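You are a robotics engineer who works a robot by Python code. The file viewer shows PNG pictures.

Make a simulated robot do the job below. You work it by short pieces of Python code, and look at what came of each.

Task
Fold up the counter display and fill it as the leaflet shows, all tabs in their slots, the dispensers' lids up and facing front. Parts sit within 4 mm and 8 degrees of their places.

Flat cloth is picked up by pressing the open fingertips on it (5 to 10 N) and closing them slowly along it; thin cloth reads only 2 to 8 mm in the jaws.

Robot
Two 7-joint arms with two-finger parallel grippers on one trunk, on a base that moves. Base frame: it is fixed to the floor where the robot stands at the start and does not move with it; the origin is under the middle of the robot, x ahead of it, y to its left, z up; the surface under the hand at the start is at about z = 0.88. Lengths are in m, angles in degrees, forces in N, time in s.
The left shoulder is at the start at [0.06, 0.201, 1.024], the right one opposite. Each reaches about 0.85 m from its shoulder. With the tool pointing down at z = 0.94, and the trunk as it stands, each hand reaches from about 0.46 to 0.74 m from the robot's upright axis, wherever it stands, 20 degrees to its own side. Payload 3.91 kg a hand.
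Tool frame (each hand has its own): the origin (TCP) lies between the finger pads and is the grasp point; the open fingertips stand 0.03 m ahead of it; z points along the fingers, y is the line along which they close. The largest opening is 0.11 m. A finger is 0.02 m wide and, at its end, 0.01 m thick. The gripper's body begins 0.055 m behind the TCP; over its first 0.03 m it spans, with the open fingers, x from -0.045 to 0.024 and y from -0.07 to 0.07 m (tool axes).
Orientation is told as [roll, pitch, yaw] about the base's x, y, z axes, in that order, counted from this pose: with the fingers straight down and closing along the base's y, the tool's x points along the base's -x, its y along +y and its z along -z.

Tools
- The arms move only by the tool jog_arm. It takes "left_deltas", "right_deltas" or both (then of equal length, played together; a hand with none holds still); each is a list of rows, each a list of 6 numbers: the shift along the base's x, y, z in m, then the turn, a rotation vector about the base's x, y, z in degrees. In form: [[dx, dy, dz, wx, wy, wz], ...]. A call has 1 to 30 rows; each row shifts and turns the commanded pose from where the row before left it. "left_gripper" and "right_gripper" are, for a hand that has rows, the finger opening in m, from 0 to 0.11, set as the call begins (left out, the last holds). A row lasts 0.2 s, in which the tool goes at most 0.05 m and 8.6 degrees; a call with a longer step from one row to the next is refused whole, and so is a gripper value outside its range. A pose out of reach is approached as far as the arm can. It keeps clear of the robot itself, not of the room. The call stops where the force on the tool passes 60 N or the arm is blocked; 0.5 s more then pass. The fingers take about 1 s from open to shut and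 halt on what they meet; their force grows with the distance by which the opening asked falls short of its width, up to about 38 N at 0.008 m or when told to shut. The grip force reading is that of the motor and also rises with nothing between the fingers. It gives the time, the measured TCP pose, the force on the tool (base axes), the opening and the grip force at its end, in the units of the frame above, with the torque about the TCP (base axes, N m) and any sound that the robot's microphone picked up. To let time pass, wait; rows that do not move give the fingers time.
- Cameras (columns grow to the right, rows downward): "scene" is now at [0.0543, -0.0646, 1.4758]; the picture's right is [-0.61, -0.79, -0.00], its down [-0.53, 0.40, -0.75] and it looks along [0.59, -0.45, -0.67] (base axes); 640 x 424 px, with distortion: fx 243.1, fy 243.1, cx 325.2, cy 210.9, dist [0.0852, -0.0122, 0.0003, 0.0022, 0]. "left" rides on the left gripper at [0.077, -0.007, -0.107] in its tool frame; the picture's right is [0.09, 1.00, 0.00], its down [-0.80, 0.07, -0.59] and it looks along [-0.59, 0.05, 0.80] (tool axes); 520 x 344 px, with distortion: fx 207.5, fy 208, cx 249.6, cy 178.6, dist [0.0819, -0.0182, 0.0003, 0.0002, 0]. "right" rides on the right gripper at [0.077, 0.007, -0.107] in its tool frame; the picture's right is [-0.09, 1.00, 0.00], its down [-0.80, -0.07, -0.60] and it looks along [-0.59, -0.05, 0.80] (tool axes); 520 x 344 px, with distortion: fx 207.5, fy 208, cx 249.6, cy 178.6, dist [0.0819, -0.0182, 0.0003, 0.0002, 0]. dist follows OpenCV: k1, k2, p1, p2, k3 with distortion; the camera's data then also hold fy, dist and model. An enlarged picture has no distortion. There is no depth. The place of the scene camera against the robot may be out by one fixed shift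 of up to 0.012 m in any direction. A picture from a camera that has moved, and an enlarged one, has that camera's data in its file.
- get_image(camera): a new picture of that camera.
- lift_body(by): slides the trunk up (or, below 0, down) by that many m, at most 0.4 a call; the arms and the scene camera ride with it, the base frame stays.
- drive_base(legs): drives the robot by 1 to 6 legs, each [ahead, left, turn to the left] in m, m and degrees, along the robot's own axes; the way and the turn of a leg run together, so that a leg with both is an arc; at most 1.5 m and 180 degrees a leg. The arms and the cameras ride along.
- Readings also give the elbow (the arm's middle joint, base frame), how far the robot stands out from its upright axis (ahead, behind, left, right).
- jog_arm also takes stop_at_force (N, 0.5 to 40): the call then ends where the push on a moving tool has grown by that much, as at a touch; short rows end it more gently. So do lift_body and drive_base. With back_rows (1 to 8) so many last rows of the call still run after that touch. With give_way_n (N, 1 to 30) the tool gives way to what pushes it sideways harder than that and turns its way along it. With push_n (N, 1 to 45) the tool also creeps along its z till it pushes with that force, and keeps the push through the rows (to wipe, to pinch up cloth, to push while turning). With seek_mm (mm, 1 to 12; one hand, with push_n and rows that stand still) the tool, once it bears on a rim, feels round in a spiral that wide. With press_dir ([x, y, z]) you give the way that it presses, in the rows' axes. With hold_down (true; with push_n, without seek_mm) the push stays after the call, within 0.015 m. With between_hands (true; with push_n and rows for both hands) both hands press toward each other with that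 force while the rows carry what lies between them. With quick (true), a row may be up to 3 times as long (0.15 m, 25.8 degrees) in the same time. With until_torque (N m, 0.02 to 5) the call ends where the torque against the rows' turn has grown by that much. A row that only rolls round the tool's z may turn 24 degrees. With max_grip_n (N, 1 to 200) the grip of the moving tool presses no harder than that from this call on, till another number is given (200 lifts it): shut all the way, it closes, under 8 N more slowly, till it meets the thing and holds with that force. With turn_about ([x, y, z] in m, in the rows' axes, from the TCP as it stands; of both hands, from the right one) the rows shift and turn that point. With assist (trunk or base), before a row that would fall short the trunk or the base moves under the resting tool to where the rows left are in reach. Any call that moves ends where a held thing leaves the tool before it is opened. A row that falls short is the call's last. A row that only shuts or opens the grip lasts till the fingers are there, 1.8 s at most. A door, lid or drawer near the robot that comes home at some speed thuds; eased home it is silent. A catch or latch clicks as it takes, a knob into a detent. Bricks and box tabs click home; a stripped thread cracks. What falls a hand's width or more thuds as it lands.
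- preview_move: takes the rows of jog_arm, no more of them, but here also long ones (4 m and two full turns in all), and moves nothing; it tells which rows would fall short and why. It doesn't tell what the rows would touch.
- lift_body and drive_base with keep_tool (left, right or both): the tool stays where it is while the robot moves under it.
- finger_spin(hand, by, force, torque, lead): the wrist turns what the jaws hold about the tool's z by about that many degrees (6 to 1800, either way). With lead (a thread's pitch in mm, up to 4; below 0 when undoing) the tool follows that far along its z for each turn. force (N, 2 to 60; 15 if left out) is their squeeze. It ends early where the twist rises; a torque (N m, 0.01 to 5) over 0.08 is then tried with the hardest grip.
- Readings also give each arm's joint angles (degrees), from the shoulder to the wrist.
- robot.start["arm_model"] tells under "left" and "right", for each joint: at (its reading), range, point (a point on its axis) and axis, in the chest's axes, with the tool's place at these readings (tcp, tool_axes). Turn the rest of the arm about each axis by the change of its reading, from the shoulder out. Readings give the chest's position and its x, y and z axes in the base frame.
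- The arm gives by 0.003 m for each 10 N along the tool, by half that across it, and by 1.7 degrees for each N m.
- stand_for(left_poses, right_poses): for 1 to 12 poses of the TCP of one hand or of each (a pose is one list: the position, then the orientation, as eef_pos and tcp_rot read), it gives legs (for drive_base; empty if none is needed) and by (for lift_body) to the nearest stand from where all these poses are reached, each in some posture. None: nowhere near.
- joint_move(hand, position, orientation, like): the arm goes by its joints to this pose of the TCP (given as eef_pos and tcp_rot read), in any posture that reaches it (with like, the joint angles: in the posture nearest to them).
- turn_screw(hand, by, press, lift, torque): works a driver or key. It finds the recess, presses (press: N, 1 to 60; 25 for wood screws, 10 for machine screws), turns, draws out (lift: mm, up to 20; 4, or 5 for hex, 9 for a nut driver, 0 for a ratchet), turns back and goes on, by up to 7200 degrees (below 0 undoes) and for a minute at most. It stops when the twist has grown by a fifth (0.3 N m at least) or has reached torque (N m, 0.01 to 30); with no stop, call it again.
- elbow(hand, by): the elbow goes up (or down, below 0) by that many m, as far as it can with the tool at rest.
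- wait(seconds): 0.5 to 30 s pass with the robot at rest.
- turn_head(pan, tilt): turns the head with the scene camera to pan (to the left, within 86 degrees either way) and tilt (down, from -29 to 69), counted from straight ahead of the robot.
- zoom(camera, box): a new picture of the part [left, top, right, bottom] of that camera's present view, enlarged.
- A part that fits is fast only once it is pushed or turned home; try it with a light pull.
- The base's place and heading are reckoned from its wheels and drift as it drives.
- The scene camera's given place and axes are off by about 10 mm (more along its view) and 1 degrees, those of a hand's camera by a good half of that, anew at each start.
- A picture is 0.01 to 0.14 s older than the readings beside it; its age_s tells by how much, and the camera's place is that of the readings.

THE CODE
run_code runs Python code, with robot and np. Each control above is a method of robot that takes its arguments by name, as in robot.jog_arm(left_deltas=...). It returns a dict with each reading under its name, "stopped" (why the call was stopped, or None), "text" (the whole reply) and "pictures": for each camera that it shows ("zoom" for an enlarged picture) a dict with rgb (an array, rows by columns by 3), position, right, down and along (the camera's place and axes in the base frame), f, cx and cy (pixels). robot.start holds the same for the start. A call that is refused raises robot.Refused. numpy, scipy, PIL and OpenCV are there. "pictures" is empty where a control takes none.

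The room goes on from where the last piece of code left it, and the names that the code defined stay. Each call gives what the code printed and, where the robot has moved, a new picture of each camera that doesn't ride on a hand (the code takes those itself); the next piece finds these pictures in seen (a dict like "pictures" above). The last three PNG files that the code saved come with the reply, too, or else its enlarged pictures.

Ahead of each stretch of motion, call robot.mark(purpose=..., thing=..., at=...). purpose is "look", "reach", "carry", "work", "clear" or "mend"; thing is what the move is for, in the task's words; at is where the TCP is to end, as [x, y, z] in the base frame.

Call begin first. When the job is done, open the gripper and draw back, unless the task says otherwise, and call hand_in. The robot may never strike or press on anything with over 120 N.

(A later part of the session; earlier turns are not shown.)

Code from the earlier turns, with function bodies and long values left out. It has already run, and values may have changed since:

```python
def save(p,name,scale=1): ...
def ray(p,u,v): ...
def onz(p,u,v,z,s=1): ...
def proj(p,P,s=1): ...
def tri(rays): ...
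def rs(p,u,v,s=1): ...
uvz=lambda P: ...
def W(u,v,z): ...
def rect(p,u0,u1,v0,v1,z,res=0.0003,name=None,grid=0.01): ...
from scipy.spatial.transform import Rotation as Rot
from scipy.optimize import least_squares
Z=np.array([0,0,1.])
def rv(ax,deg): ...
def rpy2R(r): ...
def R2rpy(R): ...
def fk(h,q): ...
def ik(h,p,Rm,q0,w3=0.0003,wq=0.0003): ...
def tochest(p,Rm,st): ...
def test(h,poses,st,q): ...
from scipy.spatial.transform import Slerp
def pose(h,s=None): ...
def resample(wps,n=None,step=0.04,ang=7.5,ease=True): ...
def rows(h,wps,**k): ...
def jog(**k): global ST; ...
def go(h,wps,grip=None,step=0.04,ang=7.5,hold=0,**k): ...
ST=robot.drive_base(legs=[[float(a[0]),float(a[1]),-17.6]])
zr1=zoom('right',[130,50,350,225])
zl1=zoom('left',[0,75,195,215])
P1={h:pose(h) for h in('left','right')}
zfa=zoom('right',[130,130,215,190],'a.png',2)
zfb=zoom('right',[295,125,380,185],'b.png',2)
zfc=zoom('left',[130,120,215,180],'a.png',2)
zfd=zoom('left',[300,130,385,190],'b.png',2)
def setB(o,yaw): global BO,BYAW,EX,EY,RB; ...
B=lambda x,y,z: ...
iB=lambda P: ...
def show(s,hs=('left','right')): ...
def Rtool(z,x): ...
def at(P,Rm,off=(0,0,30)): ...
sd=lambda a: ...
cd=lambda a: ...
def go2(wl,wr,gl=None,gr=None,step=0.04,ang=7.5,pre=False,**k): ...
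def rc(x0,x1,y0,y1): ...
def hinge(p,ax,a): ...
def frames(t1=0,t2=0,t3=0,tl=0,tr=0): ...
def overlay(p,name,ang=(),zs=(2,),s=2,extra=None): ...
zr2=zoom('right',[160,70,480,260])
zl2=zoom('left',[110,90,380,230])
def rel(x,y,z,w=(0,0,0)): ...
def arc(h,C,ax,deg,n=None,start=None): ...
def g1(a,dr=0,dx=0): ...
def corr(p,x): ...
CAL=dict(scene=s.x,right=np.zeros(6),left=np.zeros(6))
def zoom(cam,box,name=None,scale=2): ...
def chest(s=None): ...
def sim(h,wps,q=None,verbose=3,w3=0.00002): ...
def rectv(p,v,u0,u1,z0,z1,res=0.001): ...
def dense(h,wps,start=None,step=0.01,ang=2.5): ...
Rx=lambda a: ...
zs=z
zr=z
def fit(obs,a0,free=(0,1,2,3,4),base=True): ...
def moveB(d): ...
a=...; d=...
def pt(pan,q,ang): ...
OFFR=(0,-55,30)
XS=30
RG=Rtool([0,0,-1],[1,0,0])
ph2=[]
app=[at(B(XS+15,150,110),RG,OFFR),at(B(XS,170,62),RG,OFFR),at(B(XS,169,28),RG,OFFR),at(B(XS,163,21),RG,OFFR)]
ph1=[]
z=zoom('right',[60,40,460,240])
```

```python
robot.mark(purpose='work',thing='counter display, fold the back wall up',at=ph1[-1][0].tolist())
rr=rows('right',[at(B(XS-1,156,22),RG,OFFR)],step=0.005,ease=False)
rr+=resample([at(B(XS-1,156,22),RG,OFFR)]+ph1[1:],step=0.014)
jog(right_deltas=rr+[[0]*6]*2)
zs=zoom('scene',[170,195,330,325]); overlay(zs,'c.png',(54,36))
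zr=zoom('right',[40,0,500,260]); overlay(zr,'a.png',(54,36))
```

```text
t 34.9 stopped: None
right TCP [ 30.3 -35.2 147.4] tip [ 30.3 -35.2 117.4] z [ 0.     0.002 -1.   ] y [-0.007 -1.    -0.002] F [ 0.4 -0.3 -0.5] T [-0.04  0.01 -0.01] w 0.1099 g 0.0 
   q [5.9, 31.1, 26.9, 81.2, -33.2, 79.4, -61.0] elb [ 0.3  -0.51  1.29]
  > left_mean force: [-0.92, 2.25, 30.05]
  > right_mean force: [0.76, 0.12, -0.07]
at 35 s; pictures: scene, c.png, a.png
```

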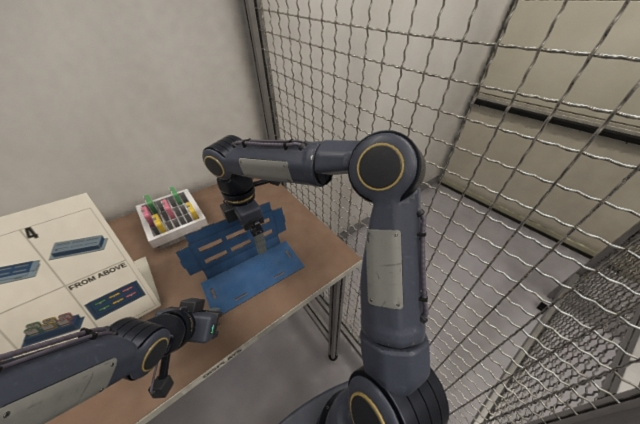

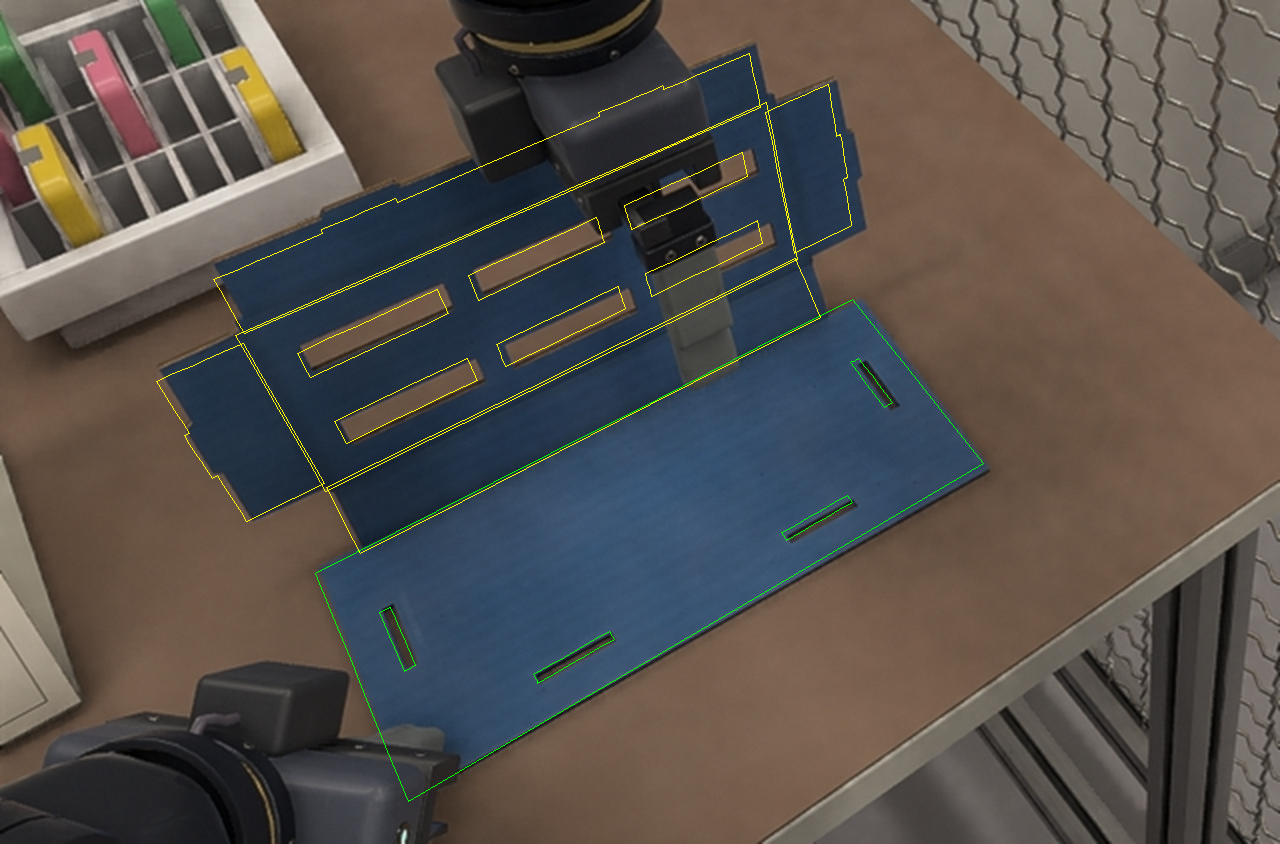

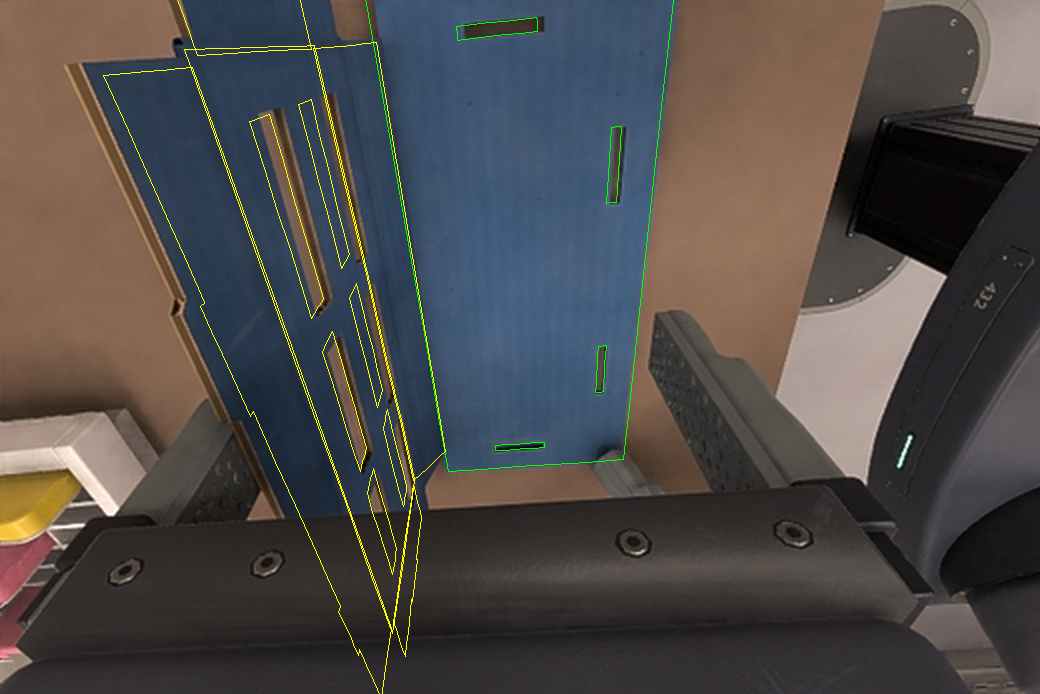

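```python
ph2=[]
for t2 in np.arange(27,90.1,3):
    t1=np.interp(t2,[22,35,45,55,65,90],[66,79,86,89.5,90,90])
    T=pt('deck',(XS,32+np.interp(t2,[22,45],[87,88]),0),(t1,t2)); ph2.append(at(B(*(T+[0,-1,1.5*t2/90])),RG,OFFR))
robot.mark(purpose='work',thing='counter display, fold the deck over',at=ph2[-1][0].tolist())
go('right',ph2,step=0.012,hold=3)
zs=zoom('scene',[190,230,320,330]); overlay(zs,'c.png',(90,90),zs=(0,))
zr=zoom('right',[40,0,400,240]); overlay(zr,'a.png',(90,90),zs=(0,))
zl=zoom('left',[110,110,360,230]); overlay(zl,'b.png',(90,90),zs=(0,))
```

```text
t 38.4 stopped: None
right TCP [  27.7 -144.3   67.3] tip [  27.7 -143.9   37.3] z [ 0.002  0.014 -1.   ] y [ 0.003 -1.    -0.014] F [ 0.6 -0.8  7.5] T [0.32 0.01 0.03] w 0.1098 g 0.0 
   q [9.6, 20.8, 25.7, 112.7, -34.0, 58.2, -53.0] elb [ 0.25 -0.53  1.32]
  > left_mean force: [0.67, 1.72, 29.26]
  > right_mean force: [-1.23, 0.33, 6.98]
at 38 s; pictures: scene, c.png, a.png, b.png
```

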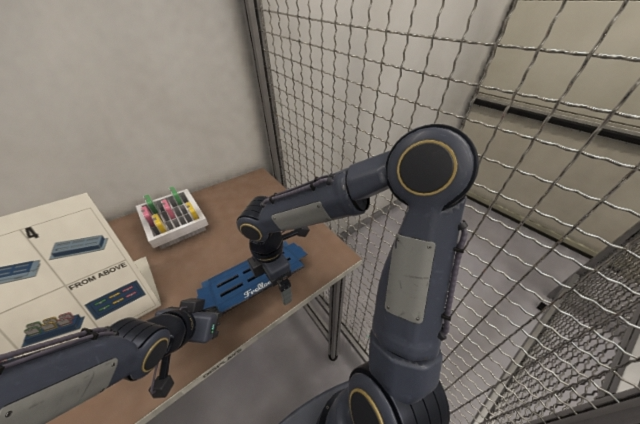

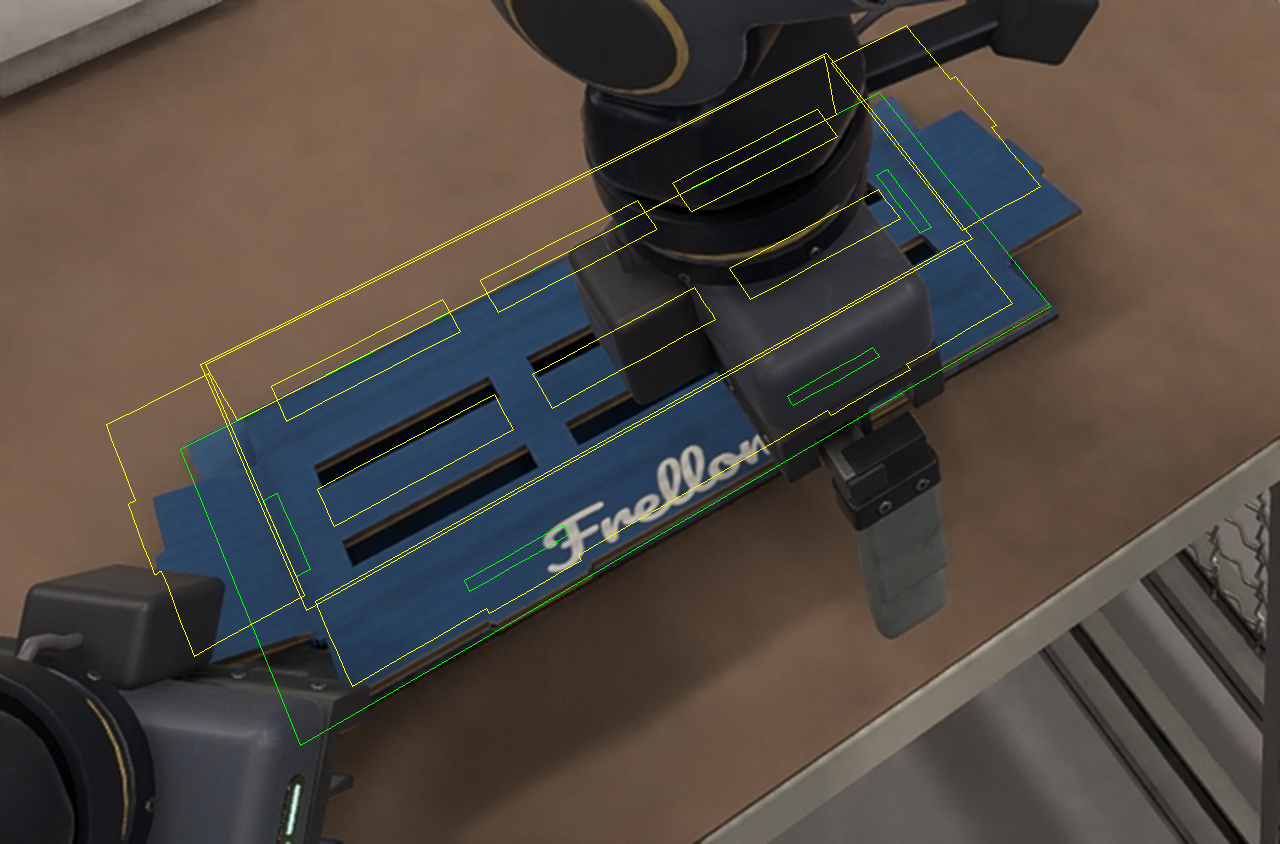

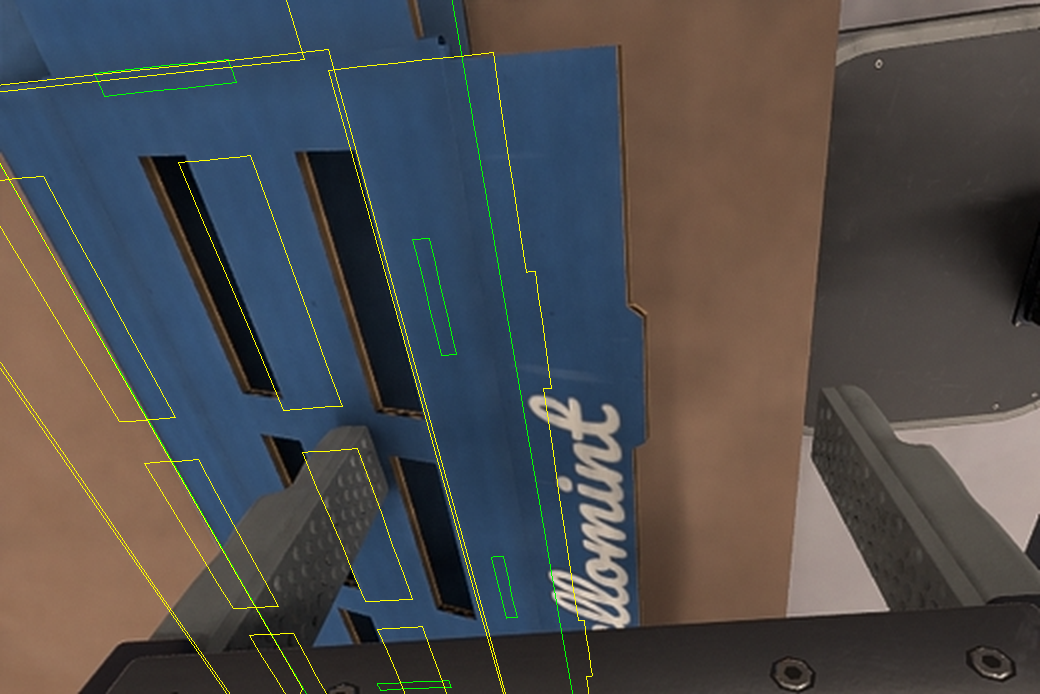

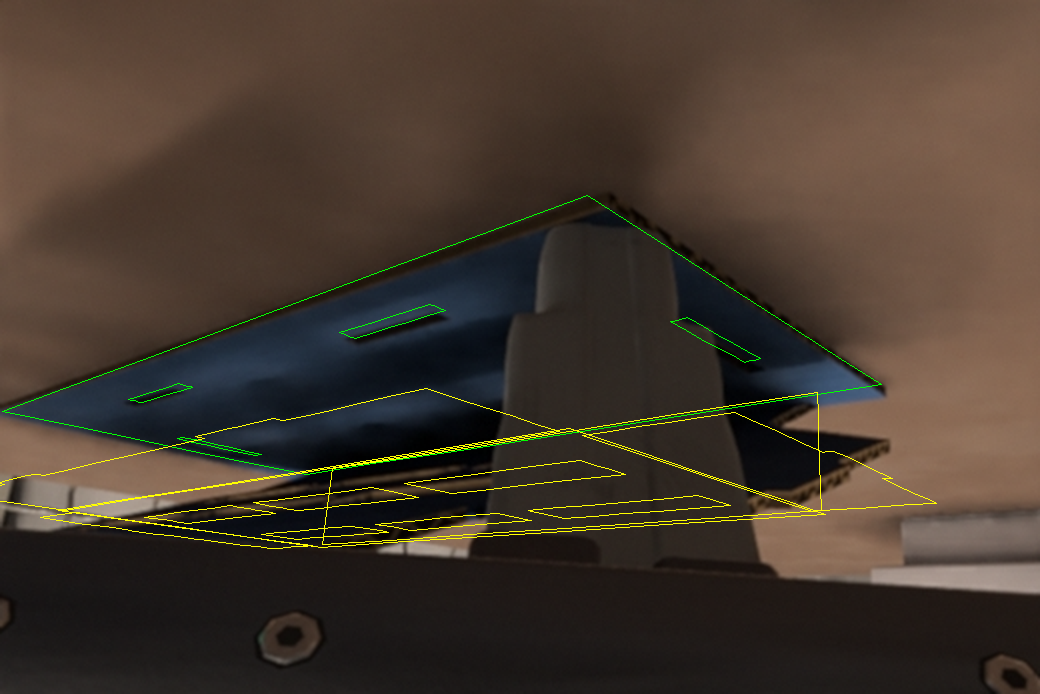

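```python
d,a=fit([(zr,'front',(108,163,0),(616,45)),(zr,'deck',(111,133,0),(443,35)),(zr,'deck',(95.7,96.4,0),(296,152)),(zr,'deck',(95.7,52.4,0),(138,157)),(zr,'deck',(40.3,52.4,0),(243,394)),(zr,'deck',(40.3,96.4,0),(376,413)),
 (zs,'left',(-141,36,0),(153,497)),(zs,'right',(141,36,0),(961,110)),(zs,'right',(141,128,0),(1081,209)),(zs,'base',(128,-119,2.3),(1059,313)),(zs,'base',(128,0,2.3),(888,96)),(zs,'base',(-128,0,2.3),(184,449)),(zs,'deck',(-95.7,52.4,0),(314,465)),(zs,'deck',(-95.7,96.4,0),(343,543))],(150,10))
overlay(zs,'c.png',a,zs=(0,)); 
zl=zoom('left',[230,160,340,225]); overlay(zl,'b.png',a,zs=(0,))
```

```text
base dx,dy,dyaw [ 1.68 -2.15 -0.84] angles [151.8   7.6  -4.7 -11.8   3.3] res [-0. -3. -1. -1.  1. -0.  1.  0.  2. -0.  2. -1. -5.  1. -3. -0. -0.  1. -3.  1.  1.  0.  2. -2. -2. -0. -2. -4.]
at 38 s; pictures: c.png, b.png
```

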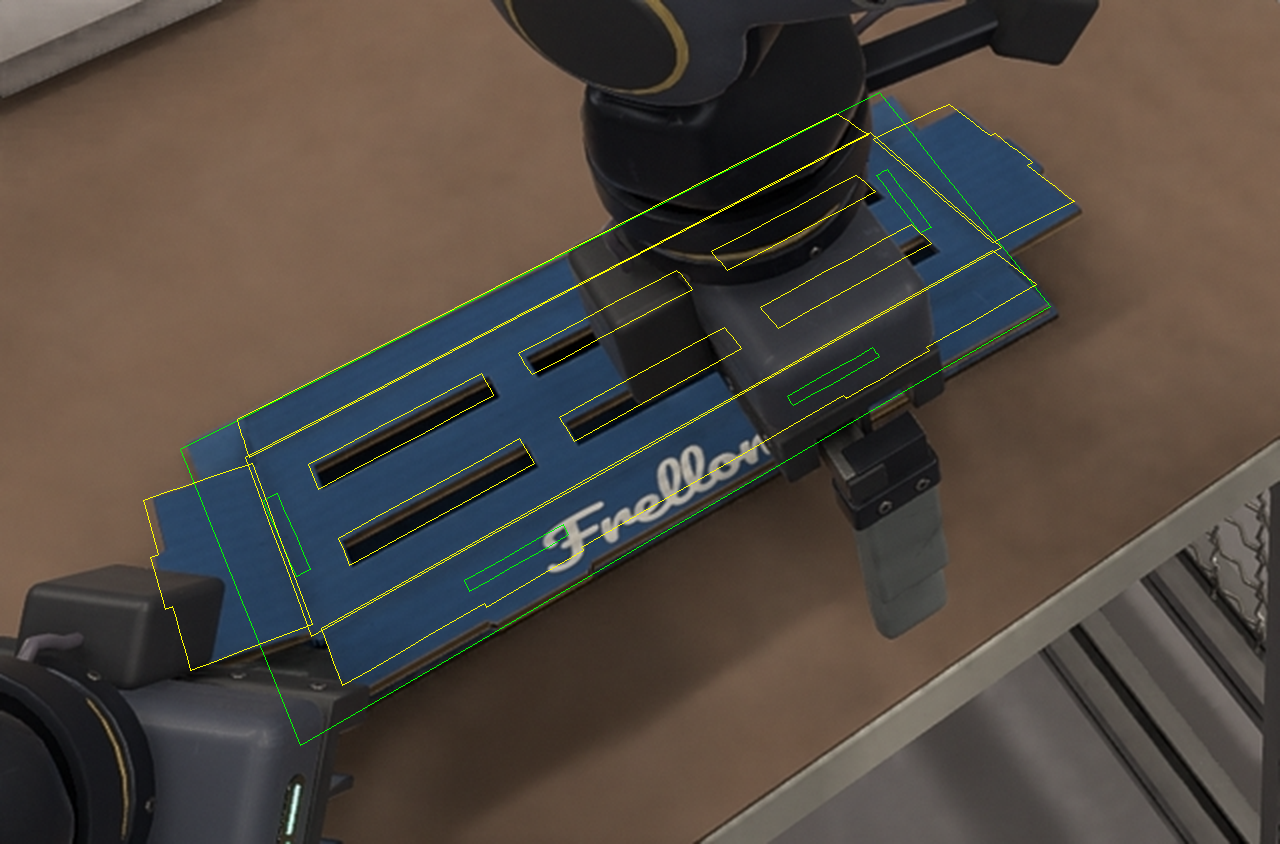

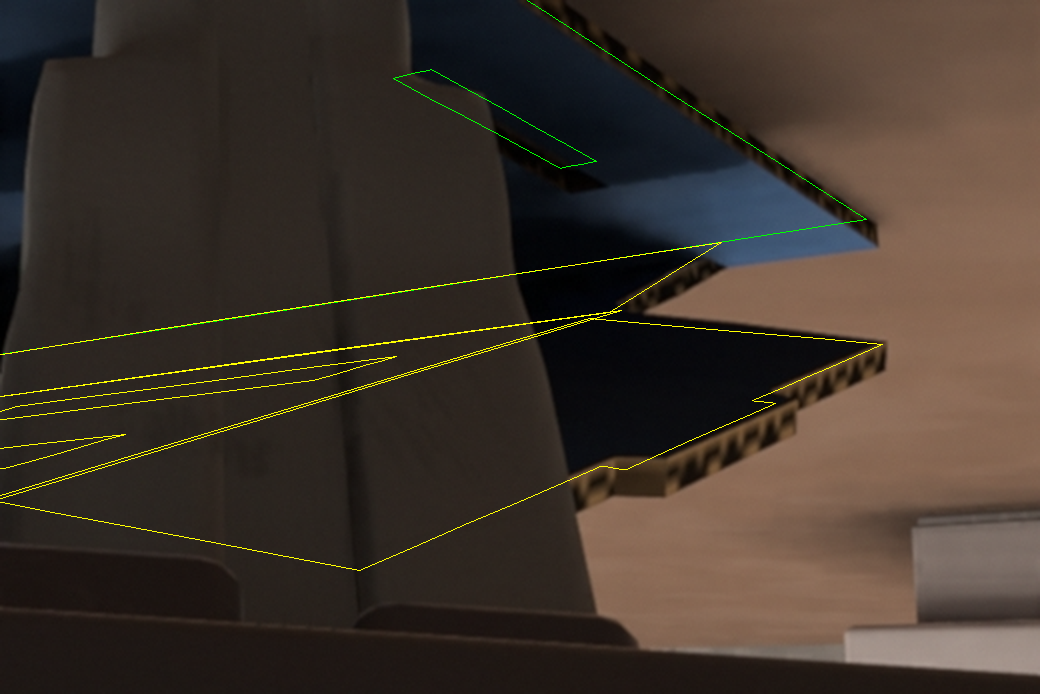

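```python
moveB(d); RG=Rtool([0,0,-1],[1,0,0])
p,Rm=P1['right']
for uv in[(374,140),(435,132),(520,135),(690,345),(810,360),(1030,625)]:
    o,dd=rs(zfb,uv[0]+12,uv[1]-20,2); o=Rm.T@(o-p); dd=Rm.T@dd; print(np.round((o+dd*(0.009-o[0])/dd[0])*1000,1))
show(ST)
RL=Rtool([sd(15),0,-cd(15)],[-1,0,0])
p,Rm=pose('left')
wl=[(p+RB@np.array([-6,-6,5])/1000,Rm),(p+RB@np.array([-38,-30,16])/1000,Rm),at(B(-170,-135,75),Slerp([0,1],Rot.from_matrix([Rm,RL]))(0.4).as_matrix()),at(B(-125,-105,95),Slerp([0,1],Rot.from_matrix([Rm,RL]))(0.75).as_matrix()),at(B(-74,-78,68),RL)]
sim('left',dense('left',wl),verbose=4)
print(robot.preview_move(left_deltas=rows('left',wl))['text'])
```

```text
[ 9.  55.4 31.2]
[ 9.  59.2 31.6]
[ 9.  63.9 30.3]
[ 9.  64.1  4.5]
[ 9.  69.2  2.1]
[  9.   68.8 -21. ]
t 38.4 stopped: None
left TCP [-128.9 -119.7   33.4] tip [-116.8 -106.5    9.3] z [ 0.404  0.438 -0.803] y [-0.732  0.682  0.004] F [-1.9 -0.1 29.3] T [ 0.27 -0.22  0.01] w 0.0 g 26.6 
   q [-34.6, 32.4, -9.4, 122.3, -31.1, 0.2, 9.0] elb [0.29 0.01 1.33]
right TCP [  28.1 -141.7   67.3] tip [  28.1 -141.3   37.3] z [ 0.001  0.014 -1.   ] y [ 0.018 -1.    -0.014] F [ 0.6 -0.8  7.5] T [0.32 0.01 0.03] w 0.1098 g 0.0 
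   q [9.6, 20.8, 25.7, 112.7, -34.0, 58.2, -53.0] elb [ 0.25 -0.53  1.32]
  > left_mean force: [0.67, 1.72, 29.26]
  > right_mean force: [-1.23, 0.33, 6.98]
0 [-34.  31.  -9. 123. -31.   1.   9.] err 0.000 0.0 elbow [0.281 0.015 1.33 ]
4 [-29.  24.  -6. 129. -33.   2.   7.] err 0.000 0.0 elbow [0.258 0.05  1.337]
8 [-10.  20.  15. 124. -26.  16. -11.] err 0.000 0.0 elbow [0.256 0.097 1.328]
12 [ -2.  19.  25. 118. -19.  30. -26.] err 0.000 0.0 elbow [0.252 0.113 1.324]
16 [ -4.  24.  27. 109. -20.  41. -32.] err 0.000 0.0 elbow [0.278 0.104 1.316]
20 [ -7.  31.  28.  99. -21.  51. -37.] err 0.000 0.0 elbow [0.311 0.084 1.304]
24 [-12.  39.  27.  90. -24.  57. -40.] err 0.000 0.0 elbow [0.347 0.054 1.285]
27 [-15.  45.  27.  83. -26.  61. -43.] err 0.000 0.0 elbow [0.371 0.028 1.268]
every row is in reach
at 38 s; pictures: scene
```

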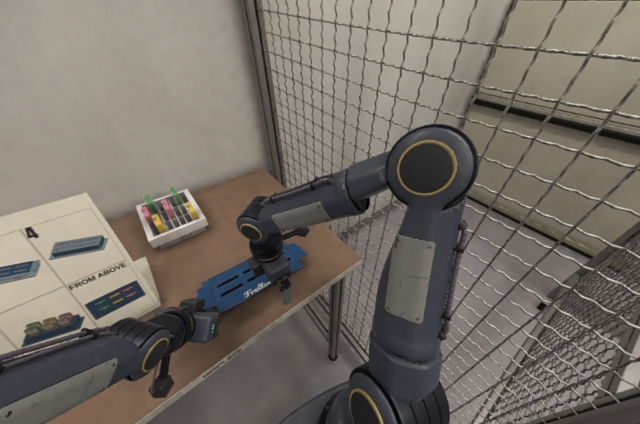

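```python
p,Rm=pose('left')
wl=[(p+RB@np.array([0,0,7])/1000,Rm),(p+RB@np.array([-8,-7,11])/1000,Rm),(p+RB@np.array([-42,-32,22])/1000,Rm),wl[2]]
robot.mark(purpose='mend',thing='counter display, rib of the deck',at=wl[-1][0].tolist())
rr=rows('left',wl[:1],step=0.004,ease=False)+resample(wl,step=0.02)
jog(left_deltas=rr+[[0]*6]*2); show(ST,['right'])
zs=zoom('scene',[190,230,320,330]); overlay(zs,'c.png',(150,15),zs=(0,))
zr=zoom('right',[40,0,400,240]); overlay(zr,'a.png',(150,15),zs=(0,))
zl=zoom('left',[110,40,430,230]); overlay(zl,'b.png',(150,15),zs=(0,))
```

```text
t 40.7 stopped: None
left TCP [-183.5 -142.6   89.3] tip [-172.2 -135.6   62.4] z [ 0.376  0.233 -0.897] y [-0.471  0.882  0.031] F [-0.   0.4  0.1] T [ 0.01 -0.05  0.03] w 0.0 g 26.6 
   q [0.7, 20.9, 27.4, 117.8, -22.4, 32.4, -25.1] elb [0.26 0.11 1.32]
  > left_mean force: [0.02, 0.34, 0.39]
  > right_mean force: [-0.1, -0.11, 0.47]
t 40.7 stopped: None
right TCP [  30.1 -140.6   65.7] tip [  30.1 -140.6   35.7] z [-0.002 -0.    -1.   ] y [ 0.022 -1.    -0.   ] F [-0.4  0.1  1.1] T [ 0.05 -0.    0.  ] w 0.1099 g 0.0 
   q [9.6, 21.1, 25.7, 112.5, -33.7, 58.7, -53.3] elb [ 0.25 -0.53  1.31]
  > left_mean force: [0.02, 0.34, 0.39]
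  > right_mean force: [-0.1, -0.11, 0.47]
at 41 s; pictures: scene, c.png, a.png, b.png
```

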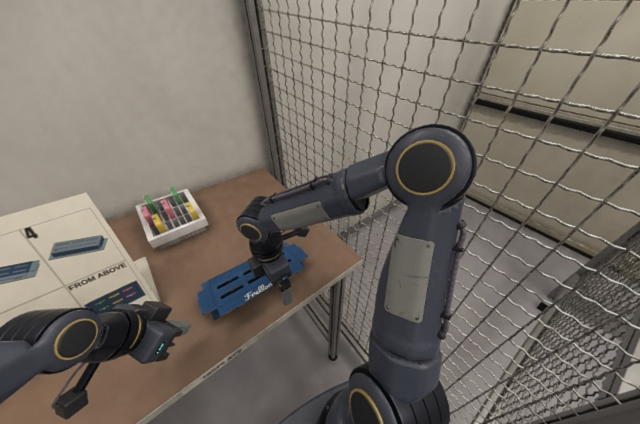

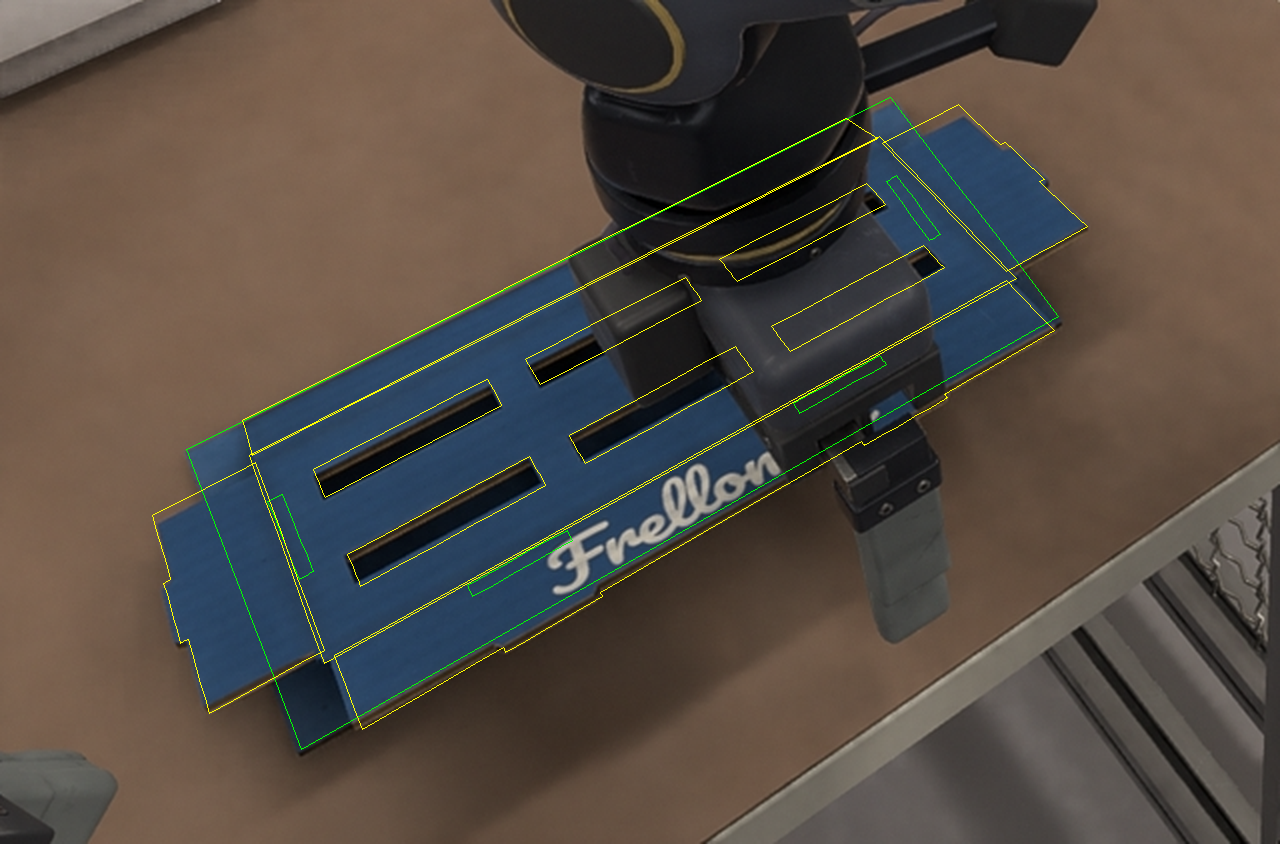

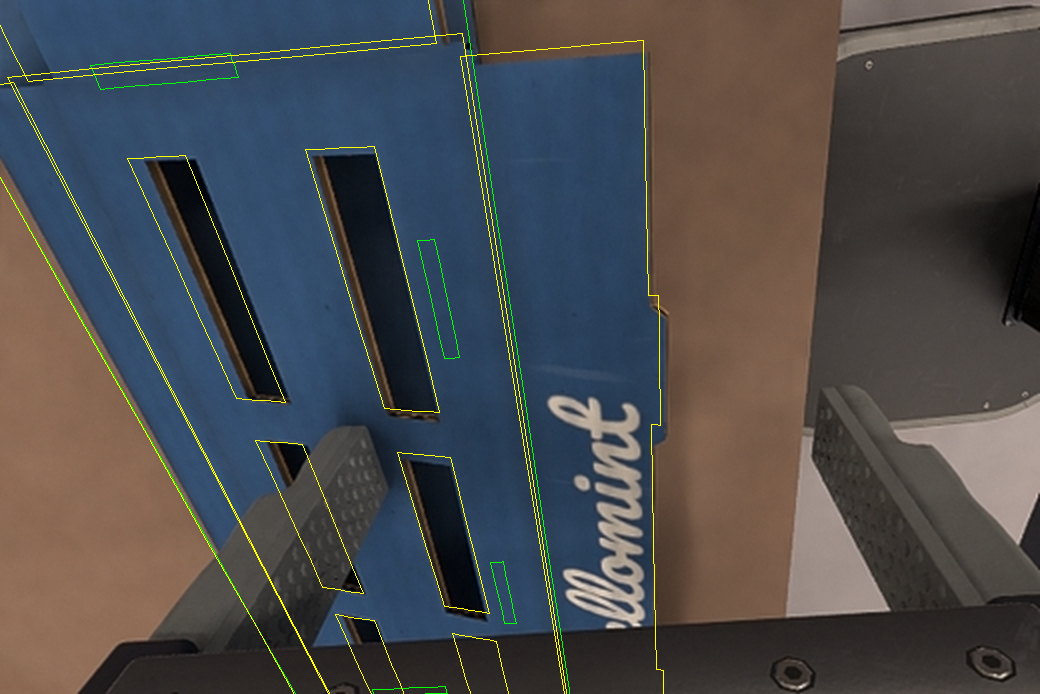

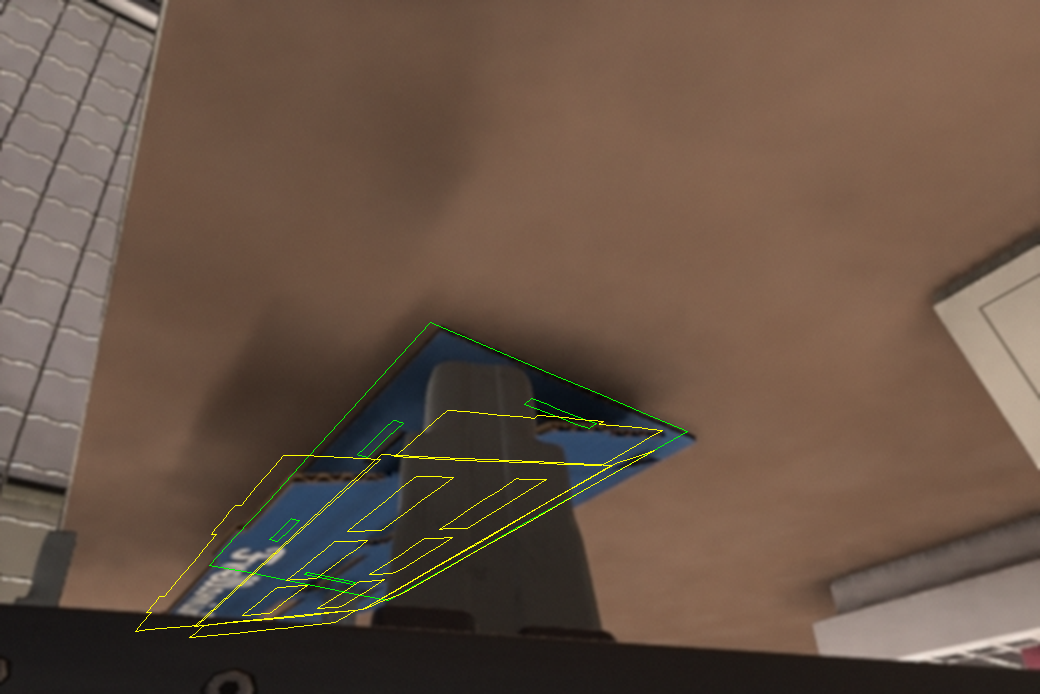

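```python
B0o=W(0.6178,-0.3485,0.88)
def B0(q,x): 
    ey=rv(Z,-18.45+x[3])@np.array([1.,0,0]); ex=np.cross(ey,Z); return B0o+(np.array(x[:3])+ex*q[0]*(1+x[4])+ey*q[1]*(1+x[4])+Z*2.5)/1000
unrect=lambda p,a,b: proj(p,W(0.82-b*0.0003,-0.18-a*0.0003,0.882),2)[0]
OB=[('left',zl1,0,q,unrect(zl1,*ab)) for q,ab in {(-128,-119):(117,1056),(128,-119):(975,1082),(128,0):(992,686),(141,36):(1037,561),(141,127):(1047,256),(-141,127):(106,225),(-141,36):(95,531)}.items()]
OB+=[('left',zl2,1,q,uv) for q,uv in {(-128,-119):(570,177),(128,-119):(30,423),(-128,0):(835,385),(-141,36):(921,416),(-141,127):(1000,483)}.items()]
OB+=[('right',zr1,2,q,unrect(zr1,*ab)) for q,ab in {(128,-119):(977,1080),(128,0):(988,689),(-128,0):(134,662),(-141,36):(100,538),(141,36):(1032,568),(141,127):(1040,268)}.items()]
OB+=[('right',zr2,3,q,uv) for q,uv in {(141,127):(113,217),(141,36):(497,184),(128,0):(648,222),(108,163):(14,341)}.items()]
TP=[('left',zfc,(1,-1),(541,176)),('left',zfc,(-1,-1),(578,455)),('left',zfd,(1,1),(451,210)),('left',zfd,(-1,1),(357,470)),('right',zfa,(1,-1),(497,230)),('right',zfa,(-1,-1),(583,480)),('right',zfb,(1,1),(374,140)),('right',zfb,(-1,1),(340,408))]
def f(x):
    c=dict(left=x[:6],right=x[6:12]); res=[]
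    for h,p,i,q,uv in OB: res+=list((proj(corr(p,c[h]),B0(q,x[12:17])+x[17+3*i:20+3*i],2)[0]-uv)/1.5)
    for h,p,sg,uv in TP: res+=list((proj(corr(p,c[h]),P1[h][0]+P1[h][1]@np.array([sg[0]*0.0097,sg[1]*0.055,0.0298]),2)[0]-uv)/4)
    return np.r_[res,x[:3]/.006,x[3:6]/.01,x[6:9]/.006,x[9:12]/.01,x[17:]/0.001,(x[14]-0.4)/0.5]
s=least_squares(f,np.zeros(29),x_scale=np.r_[[.001]*12,1,1,1,.1,.001,[.001]*12]); print(np.round(s.x,4),np.round(s.fun[:62],1))
CAL['left']=s.x[:6]; CAL['right']=s.x[6:12]
zr=corr(zr,CAL['right']); zl=corr(zl,CAL['left'])
d,a=fit([(zr,'front',(108,163,0),(648,53)),(zr,'deck',(95.7,96.4,0),(313,155)),(zr,'deck',(95.7,52.4,0),(144,160)),(zr,'deck',(40.3,52.4,0),(248,399)),(zr,'deck',(40.3,96.4,0),(389,418)),(zr,'deck',(95.7,111.6,0),(375,153)),(zr,'deck',(40.3,111.6,0),(439,423)),
 (zs,'left',(-141,36,0),(155,523)),(zs,'left',(-141,127,0),(208,708)),(zs,'right',(141,36,0),(964,118)),(zs,'right',(141,127,0),(1086,226)),(zs,'base',(-128,-119,2.3),(302,751)),(zs,'base',(128,0,2.3),(891,101)),(zs,'base',(-128,0,2.3),(187,451)),(zs,'deck',(-95.7,52.4,0),(316,473)),(zs,'deck',(-95.7,96.4,0),(349,558)),
 (zl,'base',(-128,-119,2.3),(438,335)),(zl,'base',(-128,0,2.3),(694,441)),(zl,'front',(-108,163,0),(291,482))],(154,10),free=(0,1,2))
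moveB(d); A=a; overlay(zl,'b.png',a,zs=(0,)); print(pt('deck',(-68,82,0),a))
```

```text
[-0.0027 -0.0028  0.0073  0.0021 -0.0035 -0.0023  0.0022 -0.0013  0.0001 -0.0008 -0.0084  0.0012 -0.2938 -1.4963 -0.1435 -0.2566 -0.0091 -0.0003  0.0019
 -0.001   0.0006 -0.0013 -0.0017 -0.0003 -0.0006  0.0002  0.0001 -0.0001  0.0004] [-1.4  1.6 -0.5 -0.3  1.8  1.  -0.9 -1.4 -0.9 -1.1  0.7  0.3  0.5  0.3 -1.   0.6 -0.4 -0.1 -0.5  0.6  2.2 -1.1  0.4 -0.2  0.4  0.7 -0.5  1.3 -0.6 -0.8  1.5
 -0.2 -0.2 -0.6 -0.3 -0.6  0.7 -1.1  0.9 -0.6 -1.1  0.8 -0.5  0.9  0.6 -1.   0.8  0.7 -0.1 -0.8 -1.   0.6 -0.6  0.   0.4  0.1  0.  -0.6  0.1  0.5 -0.4 -0.5]
base dx,dy,dyaw [ 0.76 -1.73 -0.46] angles [155.2   6.5  -0.5   0.    0. ] res [-3. -2. -2.  2. -1.  3. -0.  1. -1. -2.  3.  2.  3. -1.  3.  0. -3. -0.  2. -2.  3. -0. -1.  0.  5. -0.  2. -2.  2.  2. -1. -2.  1. -8.  7. -1. -3. -1.]
[-68.     -76.1699  31.1664]
at 41 s; pictures: b.png
```

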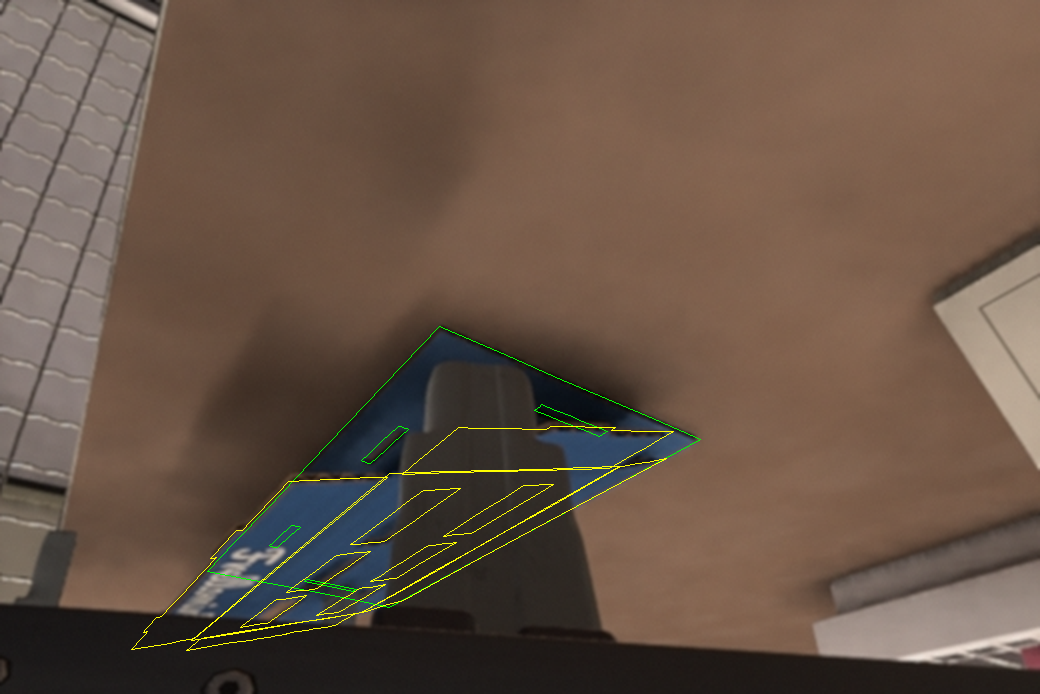

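```python
RG=Rtool([0,0,-1],[1,0,0]); RL=Rtool([sd(15),0,-cd(15)],[-1,0,0])
sl=180-A[0]-A[1]; RL1=rv(EX,-sl)@RL
rib=B(*(pt('deck',(-68,82,0),A)+[0,0.5,1.3]))
hov=at(rib-RL1[:,2]*0.012,RL1)
p,Rm=pose('left'); sp=Slerp([0,1],Rot.from_matrix([Rm,RL1]))
wl=[at(B(-150,-118,88),sp(0.3).as_matrix()),at(B(-105,-80,88),sp(0.75).as_matrix()),at(rib-RL1[:,2]*0.035,RL1),hov]
sim('left',dense('left',wl),verbose=5)
print(robot.preview_move(left_deltas=rows('left',wl))['text'])
robot.mark(purpose='reach',thing='counter display, rib of the deck',at=hov[0].tolist())
go('left',wl,grip=0.034,step=0.025)
def tips(h,w=None):
    p,Rm=pose(h); w=w or ST[h+'_gripper_width']; return [p+Rm@np.array([sx*0.01,sy*(w/2+o),0.03]) for sx in(1,-1) for sy in(1,-1) for o in(0,0.01)]
def ondeck(P,dirn,ang):
    F=frames(*ang)['deck']; o=B(*(F@[0,82,0,1])[:3]); n=RB@F[:3,2]; return P+dirn*((o-P)@n)/(dirn@n)
zl=zoom('left',[170,80,350,200]); overlay(zl,'b.png',A,zs=(0,),extra=tips('left')+[ondeck(P,pose('left')[1][:,2],A) for P in tips('left')])
print('target',iB(hov[0]))
```

```text
0 [  1.  22.  29. 114. -21.  37. -28.] err 0.000 0.0 elbow [0.272 0.116 1.316]
5 [ -1.  32.  31.  98. -18.  55. -35.] err 0.000 0.0 elbow [0.321 0.1   1.295]
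10 [ -7.  45.  31.  79. -19.  72. -42.] err 0.000 0.0 elbow [0.379 0.059 1.258]
15 [-12.  58.  30.  64. -20.  83. -48.] err 0.000 0.0 elbow [0.42  0.01  1.214]
17 [-12.  58.  30.  66. -20.  80. -47.] err 0.000 0.0 elbow [0.423 0.009 1.21 ]
every row is in reach
t 42.7 stopped: None
left TCP [-78.3 -64.3  68.2] tip [-70.5 -73.5  40.7] z [ 0.258 -0.306 -0.916] y [ 0.006  0.949 -0.315] F [0.  0.4 0.2] T [ 0.03  0.01 -0.01] w 0.0339 g 0.0 
   q [-11.2, 58.4, 31.0, 67.0, -20.5, 79.2, -46.7] elb [0.42 0.01 1.21]
target [-78.8704 -62.8739  70.9644]
at 43 s; pictures: scene, b.png
```

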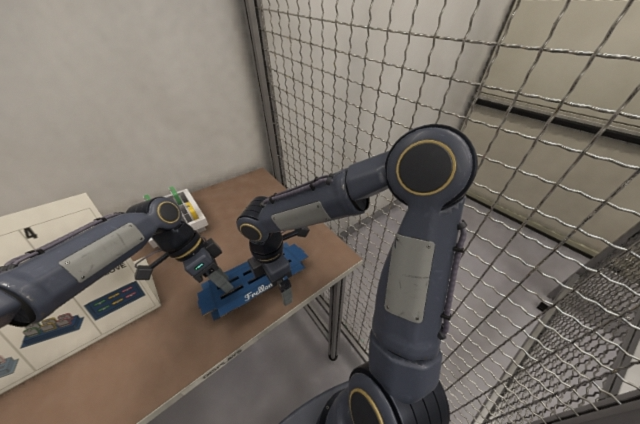

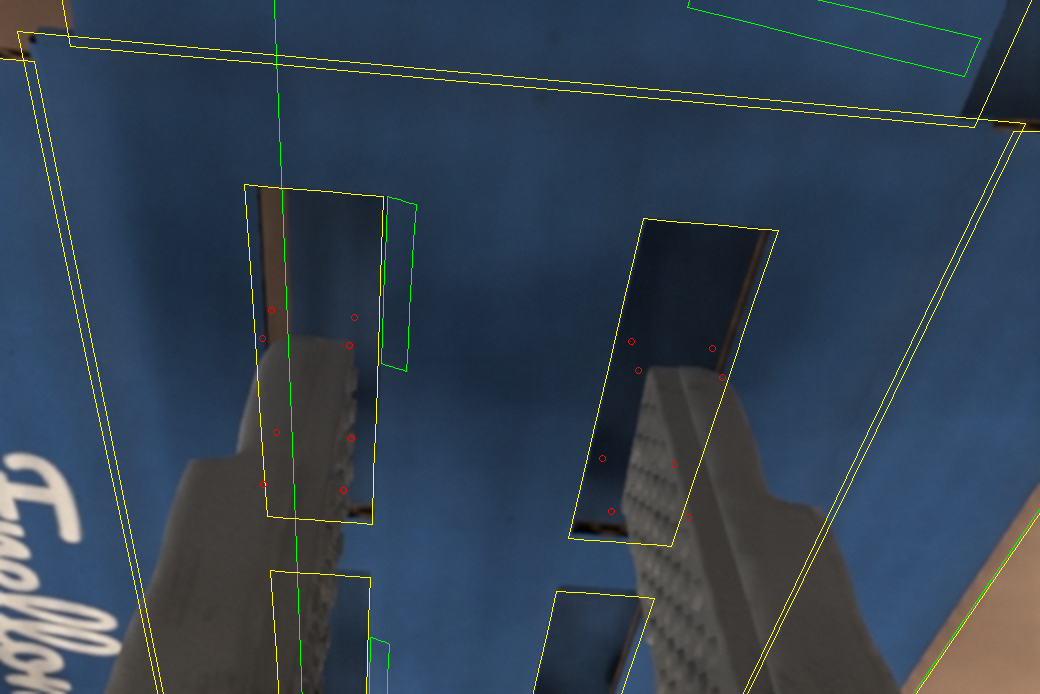

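```python
p,Rm=pose('left'); w=(p+Rm[:,2]*0.023,Rm)
robot.mark(purpose='reach',thing='counter display, rib of the deck',at=w[0].tolist())
go('left',[w],step=0.005,stop_at_force=3)
if not ST['stopped']: jog(left_deltas=[[0]*6],left_gripper=0.015,max_grip_n=30)
zl=zoom('left',[150,80,370,225]); overlay(zl,'b.png',A,zs=(0,),extra=tips('left'))
zs=zoom('scene',[190,230,320,330]); overlay(zs,'c.png',A,zs=(0,))
```

```text
t 44.3 stopped: None
left TCP [-71.9 -70.6  47.5] tip [-64.1 -79.8  20. ] z [ 0.259 -0.306 -0.916] y [ 0.004  0.949 -0.315] F [-0.5 -0.7 -0.4] T [-0.03 -0.01 -0.02] w 0.0339 g 0.1 
   q [-11.2, 59.5, 30.4, 69.4, -21.0, 75.8, -46.2] elb [0.43 0.01 1.2 ]
t 45.3 stopped: None
left TCP [-72.3 -69.5  49.2] tip [-64.5 -78.7  21.7] z [ 0.258 -0.304 -0.917] y [ 0.002  0.949 -0.314] F [ 0.1 -0.2  1. ] T [-0.01 -0.04 -0.06] w 0.0283 g 27.9 
   q [-11.2, 59.4, 30.4, 69.5, -21.1, 75.7, -46.2] elb [0.43 0.01 1.2 ]
  > left_mean force: [0.18, 0.25, 0.06]
  > right_mean force: [0.08, -0.02, 0.69]
at 45 s; pictures: scene, b.png, c.png
```

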